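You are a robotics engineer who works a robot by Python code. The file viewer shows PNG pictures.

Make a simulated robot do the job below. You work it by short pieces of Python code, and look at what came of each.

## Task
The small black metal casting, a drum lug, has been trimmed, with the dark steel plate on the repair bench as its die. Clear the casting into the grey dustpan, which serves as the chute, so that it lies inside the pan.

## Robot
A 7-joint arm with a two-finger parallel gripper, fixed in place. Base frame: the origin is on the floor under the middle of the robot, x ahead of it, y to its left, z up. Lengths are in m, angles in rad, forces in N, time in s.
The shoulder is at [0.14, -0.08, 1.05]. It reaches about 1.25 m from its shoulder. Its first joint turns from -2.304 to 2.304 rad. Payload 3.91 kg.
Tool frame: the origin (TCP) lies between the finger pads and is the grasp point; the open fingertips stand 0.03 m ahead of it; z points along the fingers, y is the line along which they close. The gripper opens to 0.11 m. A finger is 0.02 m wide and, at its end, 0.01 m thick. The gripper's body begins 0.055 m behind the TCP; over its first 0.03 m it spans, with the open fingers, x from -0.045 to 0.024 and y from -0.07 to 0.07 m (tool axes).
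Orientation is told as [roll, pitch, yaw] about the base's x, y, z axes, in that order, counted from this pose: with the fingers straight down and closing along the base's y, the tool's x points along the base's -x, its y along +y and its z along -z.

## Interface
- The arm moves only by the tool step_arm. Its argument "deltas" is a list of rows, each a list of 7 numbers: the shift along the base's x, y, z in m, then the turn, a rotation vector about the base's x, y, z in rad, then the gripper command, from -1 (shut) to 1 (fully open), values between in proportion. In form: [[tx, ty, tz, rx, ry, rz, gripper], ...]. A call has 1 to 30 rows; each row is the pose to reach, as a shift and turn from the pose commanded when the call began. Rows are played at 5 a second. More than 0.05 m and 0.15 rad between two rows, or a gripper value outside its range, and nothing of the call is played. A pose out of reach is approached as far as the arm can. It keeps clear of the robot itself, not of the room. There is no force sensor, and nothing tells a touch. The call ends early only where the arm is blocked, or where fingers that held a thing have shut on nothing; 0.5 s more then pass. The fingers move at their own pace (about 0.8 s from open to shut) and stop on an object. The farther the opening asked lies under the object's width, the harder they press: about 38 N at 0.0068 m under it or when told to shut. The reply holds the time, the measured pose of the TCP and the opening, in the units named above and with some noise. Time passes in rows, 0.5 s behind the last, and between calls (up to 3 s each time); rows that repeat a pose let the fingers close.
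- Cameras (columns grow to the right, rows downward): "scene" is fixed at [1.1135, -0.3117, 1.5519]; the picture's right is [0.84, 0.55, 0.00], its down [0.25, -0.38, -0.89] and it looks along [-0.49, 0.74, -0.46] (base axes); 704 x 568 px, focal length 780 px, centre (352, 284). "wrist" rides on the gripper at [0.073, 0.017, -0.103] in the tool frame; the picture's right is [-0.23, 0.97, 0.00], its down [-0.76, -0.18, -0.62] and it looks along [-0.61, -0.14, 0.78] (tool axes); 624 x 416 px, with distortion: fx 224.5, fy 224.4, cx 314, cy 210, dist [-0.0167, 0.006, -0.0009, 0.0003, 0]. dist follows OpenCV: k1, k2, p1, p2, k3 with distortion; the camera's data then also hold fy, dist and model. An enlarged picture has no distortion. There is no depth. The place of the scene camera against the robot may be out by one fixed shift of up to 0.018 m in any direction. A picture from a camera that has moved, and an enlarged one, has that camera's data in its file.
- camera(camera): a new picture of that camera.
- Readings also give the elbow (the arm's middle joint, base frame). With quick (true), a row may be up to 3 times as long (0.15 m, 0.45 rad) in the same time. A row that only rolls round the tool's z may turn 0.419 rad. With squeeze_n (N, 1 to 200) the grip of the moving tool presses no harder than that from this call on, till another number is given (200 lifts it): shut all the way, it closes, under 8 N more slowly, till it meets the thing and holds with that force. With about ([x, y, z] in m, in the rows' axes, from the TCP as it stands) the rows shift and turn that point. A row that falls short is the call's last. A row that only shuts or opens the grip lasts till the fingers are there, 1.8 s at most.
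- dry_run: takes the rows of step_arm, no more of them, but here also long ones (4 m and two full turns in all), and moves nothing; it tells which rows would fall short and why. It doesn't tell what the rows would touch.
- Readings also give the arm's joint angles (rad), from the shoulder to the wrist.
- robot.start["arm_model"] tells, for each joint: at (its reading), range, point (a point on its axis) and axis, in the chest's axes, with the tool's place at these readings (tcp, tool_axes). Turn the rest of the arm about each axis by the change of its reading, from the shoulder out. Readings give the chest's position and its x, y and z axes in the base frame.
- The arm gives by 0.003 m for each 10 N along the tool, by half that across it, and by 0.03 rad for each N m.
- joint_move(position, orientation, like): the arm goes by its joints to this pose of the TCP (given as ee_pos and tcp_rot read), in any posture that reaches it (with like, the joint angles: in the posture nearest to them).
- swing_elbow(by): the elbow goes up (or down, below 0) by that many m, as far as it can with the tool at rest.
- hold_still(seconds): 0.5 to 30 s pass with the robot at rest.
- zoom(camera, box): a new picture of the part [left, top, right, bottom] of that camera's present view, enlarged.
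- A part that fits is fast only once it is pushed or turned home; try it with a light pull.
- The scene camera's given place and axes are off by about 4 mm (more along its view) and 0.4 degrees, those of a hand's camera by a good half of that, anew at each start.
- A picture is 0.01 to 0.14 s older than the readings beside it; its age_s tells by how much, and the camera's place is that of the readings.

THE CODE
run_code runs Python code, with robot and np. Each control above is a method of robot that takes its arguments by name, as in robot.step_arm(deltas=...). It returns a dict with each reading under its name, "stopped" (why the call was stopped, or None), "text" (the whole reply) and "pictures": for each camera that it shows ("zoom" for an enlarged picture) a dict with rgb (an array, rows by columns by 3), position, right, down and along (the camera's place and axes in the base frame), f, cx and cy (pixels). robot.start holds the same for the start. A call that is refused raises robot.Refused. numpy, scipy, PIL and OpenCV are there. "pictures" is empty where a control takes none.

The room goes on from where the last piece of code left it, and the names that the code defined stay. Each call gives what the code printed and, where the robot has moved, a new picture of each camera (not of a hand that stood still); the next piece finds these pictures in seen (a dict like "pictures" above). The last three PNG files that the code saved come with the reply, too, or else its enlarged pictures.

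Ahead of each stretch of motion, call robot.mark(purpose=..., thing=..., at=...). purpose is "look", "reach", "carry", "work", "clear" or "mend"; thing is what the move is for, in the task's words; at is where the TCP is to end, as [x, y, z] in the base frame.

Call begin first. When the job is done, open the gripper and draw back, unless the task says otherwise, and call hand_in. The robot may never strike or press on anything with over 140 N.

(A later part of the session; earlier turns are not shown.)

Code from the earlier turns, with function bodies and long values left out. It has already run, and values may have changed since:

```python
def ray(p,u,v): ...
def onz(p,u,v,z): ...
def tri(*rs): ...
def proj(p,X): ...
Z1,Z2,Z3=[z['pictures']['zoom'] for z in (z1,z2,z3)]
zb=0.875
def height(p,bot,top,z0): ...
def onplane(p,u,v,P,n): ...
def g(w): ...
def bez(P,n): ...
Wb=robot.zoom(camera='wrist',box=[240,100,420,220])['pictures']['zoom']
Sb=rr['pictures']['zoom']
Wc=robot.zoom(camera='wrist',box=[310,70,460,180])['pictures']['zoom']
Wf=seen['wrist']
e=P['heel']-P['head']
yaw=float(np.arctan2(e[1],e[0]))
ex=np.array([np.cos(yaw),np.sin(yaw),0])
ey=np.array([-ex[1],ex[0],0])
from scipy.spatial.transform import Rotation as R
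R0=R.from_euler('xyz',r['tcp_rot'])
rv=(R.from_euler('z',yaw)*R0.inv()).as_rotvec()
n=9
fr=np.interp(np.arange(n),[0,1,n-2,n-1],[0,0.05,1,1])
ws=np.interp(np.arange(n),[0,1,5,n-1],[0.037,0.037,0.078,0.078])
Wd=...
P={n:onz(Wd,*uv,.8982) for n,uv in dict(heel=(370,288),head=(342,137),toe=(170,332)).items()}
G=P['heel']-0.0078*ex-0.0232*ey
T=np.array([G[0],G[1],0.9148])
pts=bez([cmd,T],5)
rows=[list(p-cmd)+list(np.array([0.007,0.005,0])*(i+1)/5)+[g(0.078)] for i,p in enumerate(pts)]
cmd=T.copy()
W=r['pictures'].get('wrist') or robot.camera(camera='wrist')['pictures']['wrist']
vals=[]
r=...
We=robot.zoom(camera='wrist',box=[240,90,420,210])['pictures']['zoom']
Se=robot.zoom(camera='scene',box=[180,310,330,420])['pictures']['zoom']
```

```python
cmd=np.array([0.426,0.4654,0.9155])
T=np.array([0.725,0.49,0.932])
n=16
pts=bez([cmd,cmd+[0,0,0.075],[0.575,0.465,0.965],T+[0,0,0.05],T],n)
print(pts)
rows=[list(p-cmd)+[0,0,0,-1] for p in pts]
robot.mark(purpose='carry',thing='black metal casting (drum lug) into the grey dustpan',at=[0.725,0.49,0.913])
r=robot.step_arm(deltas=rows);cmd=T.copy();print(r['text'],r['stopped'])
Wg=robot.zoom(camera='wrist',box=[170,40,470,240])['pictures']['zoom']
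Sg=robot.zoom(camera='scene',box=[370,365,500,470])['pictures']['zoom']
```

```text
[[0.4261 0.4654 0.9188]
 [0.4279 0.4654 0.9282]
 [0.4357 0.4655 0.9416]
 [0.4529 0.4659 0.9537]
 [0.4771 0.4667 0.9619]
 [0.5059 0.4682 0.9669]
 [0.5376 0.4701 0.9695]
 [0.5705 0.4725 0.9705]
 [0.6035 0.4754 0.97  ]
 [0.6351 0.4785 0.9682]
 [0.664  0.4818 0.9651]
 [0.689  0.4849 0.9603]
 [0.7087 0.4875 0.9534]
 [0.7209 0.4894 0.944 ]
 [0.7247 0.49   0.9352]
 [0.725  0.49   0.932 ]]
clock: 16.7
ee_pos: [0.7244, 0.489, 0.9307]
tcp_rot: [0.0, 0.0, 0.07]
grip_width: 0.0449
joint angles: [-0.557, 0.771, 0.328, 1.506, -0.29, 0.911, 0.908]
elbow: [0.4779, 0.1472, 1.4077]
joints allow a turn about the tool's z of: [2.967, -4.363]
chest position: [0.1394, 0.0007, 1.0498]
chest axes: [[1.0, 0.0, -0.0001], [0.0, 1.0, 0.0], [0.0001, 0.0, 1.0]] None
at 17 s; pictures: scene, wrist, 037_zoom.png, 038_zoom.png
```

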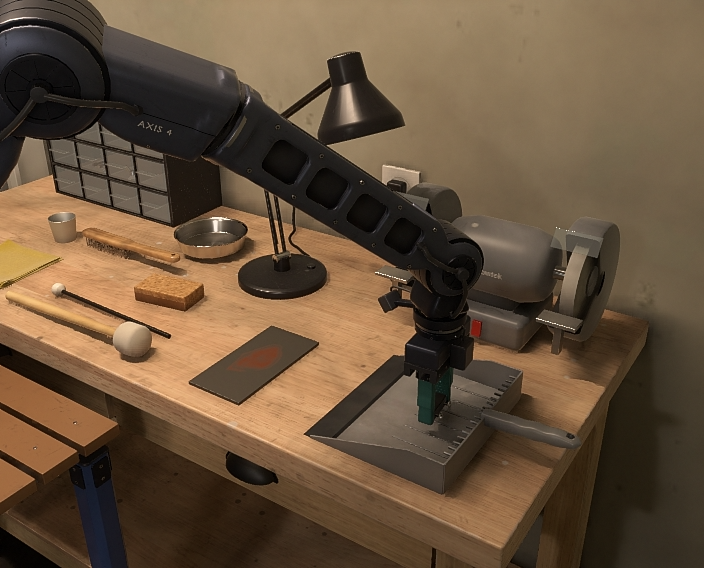

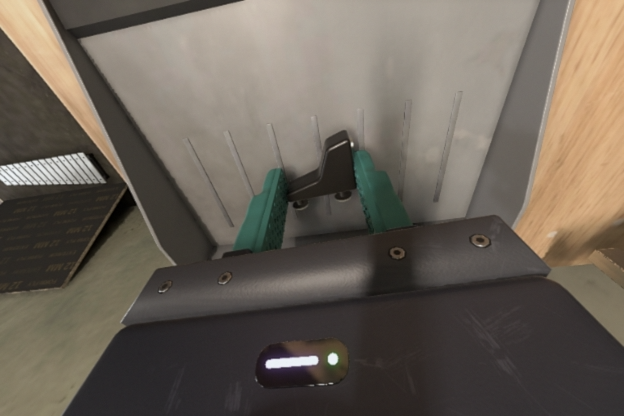

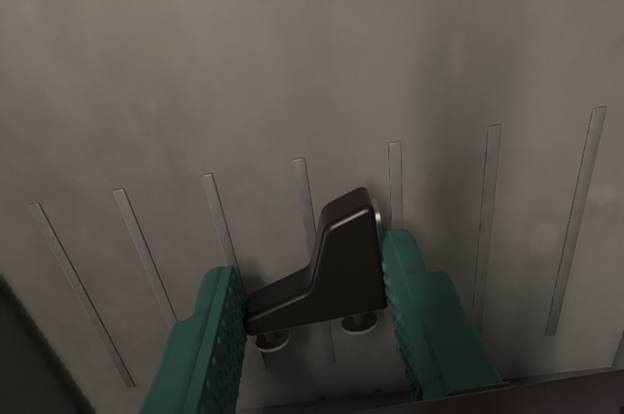

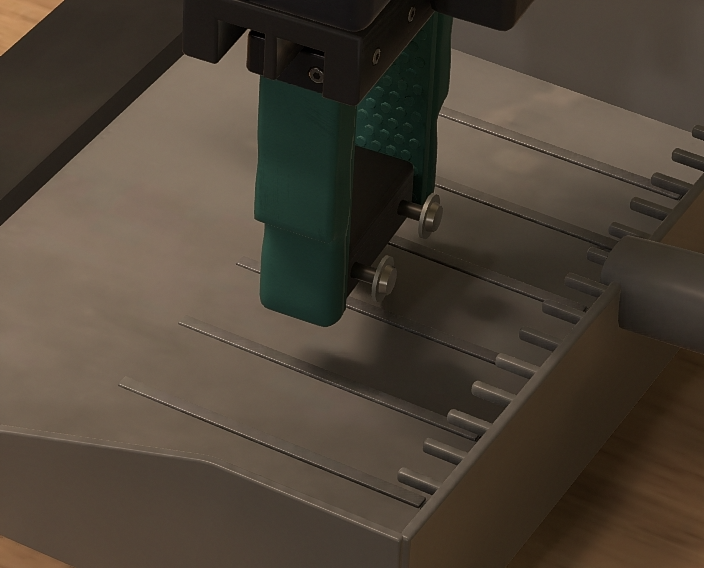

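```python
for a,b in [((34,204),(122,381)),((119,189),(182,320)),((208,174),(239,261))]:
    print(tri(ray(Wg,*a),ray(Sg,*b)))
print(tri(ray(Wg,599,107),ray(Z3,350,189)))
print('held heel',tri(ray(Wg,386,305),ray(Sg,412,163)))
print('before',tri(ray(We,402,338),ray(Se,415,211)))
```

```text
(array([0.6954, 0.4133, 0.8937]), [np.float64(0.007261324045847333), np.float64(0.007261324045847314)])
(array([0.6957, 0.4413, 0.8938]), [np.float64(0.007851098345307516), np.float64(0.007851098345307554)])
(array([0.696 , 0.4695, 0.8938]), [np.float64(0.008248452711324194), np.float64(0.008248452711323958)])
(array([0.6933, 0.5847, 0.8773]), [np.float64(0.00035250943684160833), np.float64(0.0003525094368414496)])
held heel (array([0.7311, 0.5133, 0.9125]), [np.float64(0.00027195170780864247), np.float64(0.0002719517078088348)])
before (array([0.4318, 0.4901, 0.8974]), [np.float64(6.800398210809912e-05), np.float64(6.800398210812172e-05)])
at 17 s; pictures: none, as the robot has not moved
```

```python
for a,b in [((119,189),(122,381)),((208,174),(182,320)),((298,158),(239,261))]:
    print(tri(ray(Wg,*a),ray(Sg,*b)))
for a in [(129,386),(550,335),(34,204),(599,107)]: print(onz(Wg,*a,0.878))
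```

```text
(array([0.693 , 0.4315, 0.8797]), [np.float64(0.0003443069560800756), np.float64(0.0003443069560799166)])
(array([0.6931, 0.462 , 0.8793]), [np.float64(0.0002803018029457288), np.float64(0.00028030180294575556)])
(array([0.693 , 0.4919, 0.8792]), [np.float64(0.00044622428985396424), np.float64(0.0004462242898537515)])
[0.7793 0.3991 0.878 ]
[0.7799 0.5844 0.878 ]
[0.6934 0.3998 0.878 ]
[0.6929 0.584  0.878 ]
at 17 s; pictures: none, as the robot has not moved
```

```python
rows=[[0,0,-0.018*s,0,0,0,-1] for s in (0.25,0.65,0.92,1.0)]
r=robot.step_arm(deltas=rows);print(r['text'],r['stopped'])
if r['stopped'] is None and abs(r['ee_pos'][2]-0.913)<0.003 and r['grip_width']>0.04:
    cmd=np.array(r['ee_pos']);T=cmd+[0,-0.06,0.15]
    robot.mark(purpose='clear',thing='black metal casting (drum lug) in the grey dustpan',at=T.tolist())
    pts=bez([cmd,cmd+[0,0,0.11],T],9)
    rows=[[0,0,0,0,0,0,g(0.075)]]+[list(p-cmd)+[0,0,0,g(w)] for p,w in zip(pts,np.linspace(0.08,0.11,9))]
    r=robot.step_arm(deltas=rows);print(r['text'],r['stopped'])
Sh=robot.zoom(camera='scene',box=[290,330,600,520])['pictures']['zoom']
```

```text
clock: 17.9
ee_pos: [0.7244, 0.4884, 0.9139]
tcp_rot: [0.0, 0.0, 0.07]
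grip_width: 0.0449
joint angles: [-0.562, 0.789, 0.321, 1.511, -0.293, 0.888, 0.911]
elbow: [0.4839, 0.1527, 1.4023]
joints allow a turn about the tool's z of: [2.967, -4.363]
chest position: [0.1394, 0.0007, 1.0498]
chest axes: [[1.0, 0.0, -0.0001], [0.0, 1.0, 0.0], [0.0001, 0.0, 1.0]] None
clock: 20.7
ee_pos: [0.7242, 0.4279, 1.0625]
tcp_rot: [-0.002, 0.002, 0.072]
grip_width: 0.1101
joint angles: [-0.473, 0.581, 0.351, 1.55, -0.218, 1.051, 0.81]
elbow: [0.427, 0.0844, 1.4803]
joints allow a turn about the tool's z of: [3.142, -4.363]
chest position: [0.1394, 0.0007, 1.0498]
chest axes: [[1.0, 0.0, -0.0001], [0.0, 1.0, 0.0], [0.0001, 0.0, 1.0]] None
at 21 s; pictures: scene, wrist, 042_zoom.png
```

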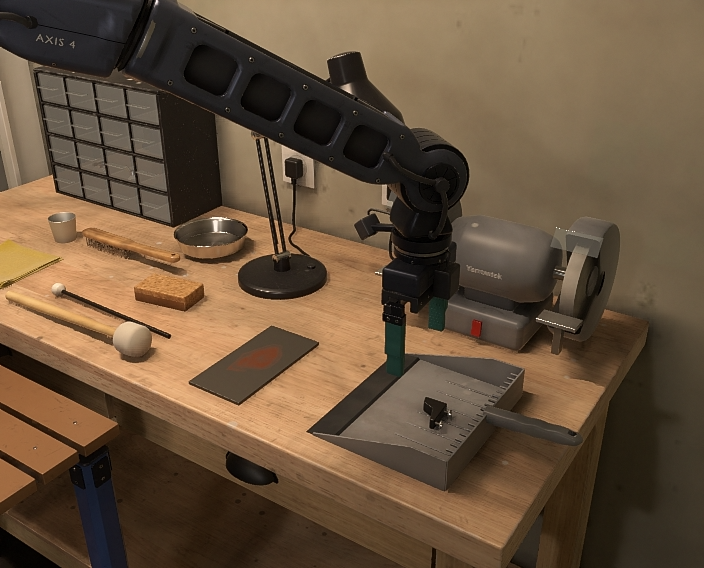

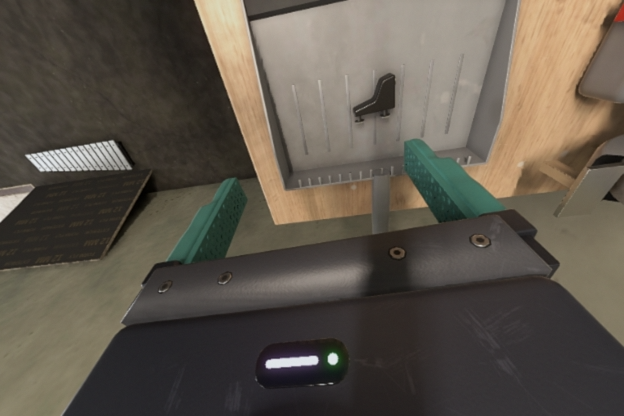

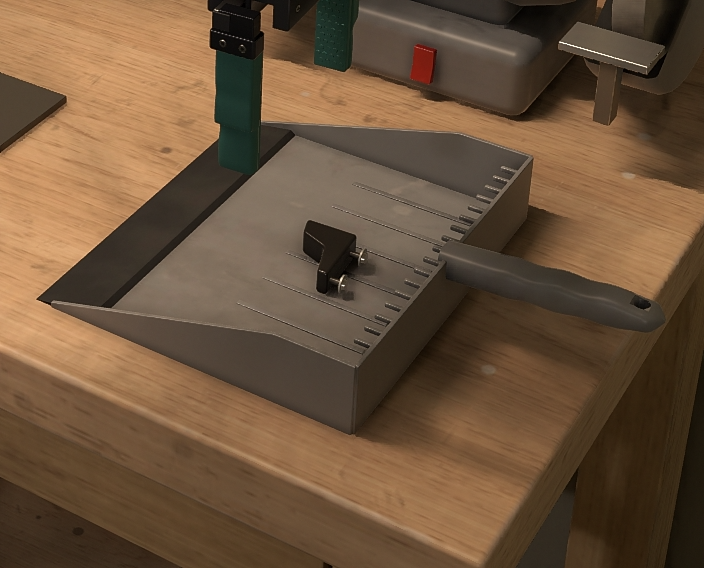

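```python
for a,b,z in [((31,306),(37,299),zb),((347,441),(353,433),zb),((529,161),(532,156),.923)]:
    print(onz(Sh,*b,z)-onz(Z3,*a,z))
print('lug',onz(Sh,332,245,0.894))
Si=robot.zoom(camera='scene',box=[385,375,495,460])['pictures']['zoom']
```

```text
[-0.001   0.0075  0.    ]
[-0.0001  0.0074  0.    ]
[-0.0006  0.0065  0.    ]
lug [0.7224 0.5026 0.894 ]
at 21 s; pictures: 044_zoom.png
```

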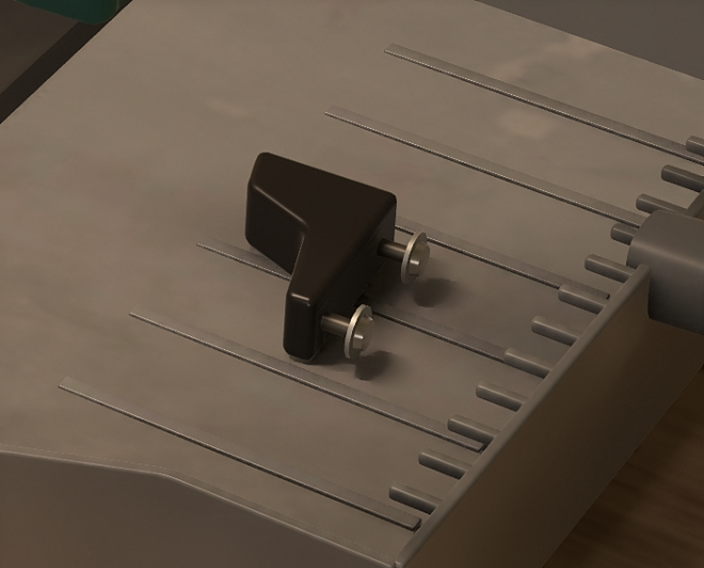

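Request:
hand_in()

```text
Handed in.
```

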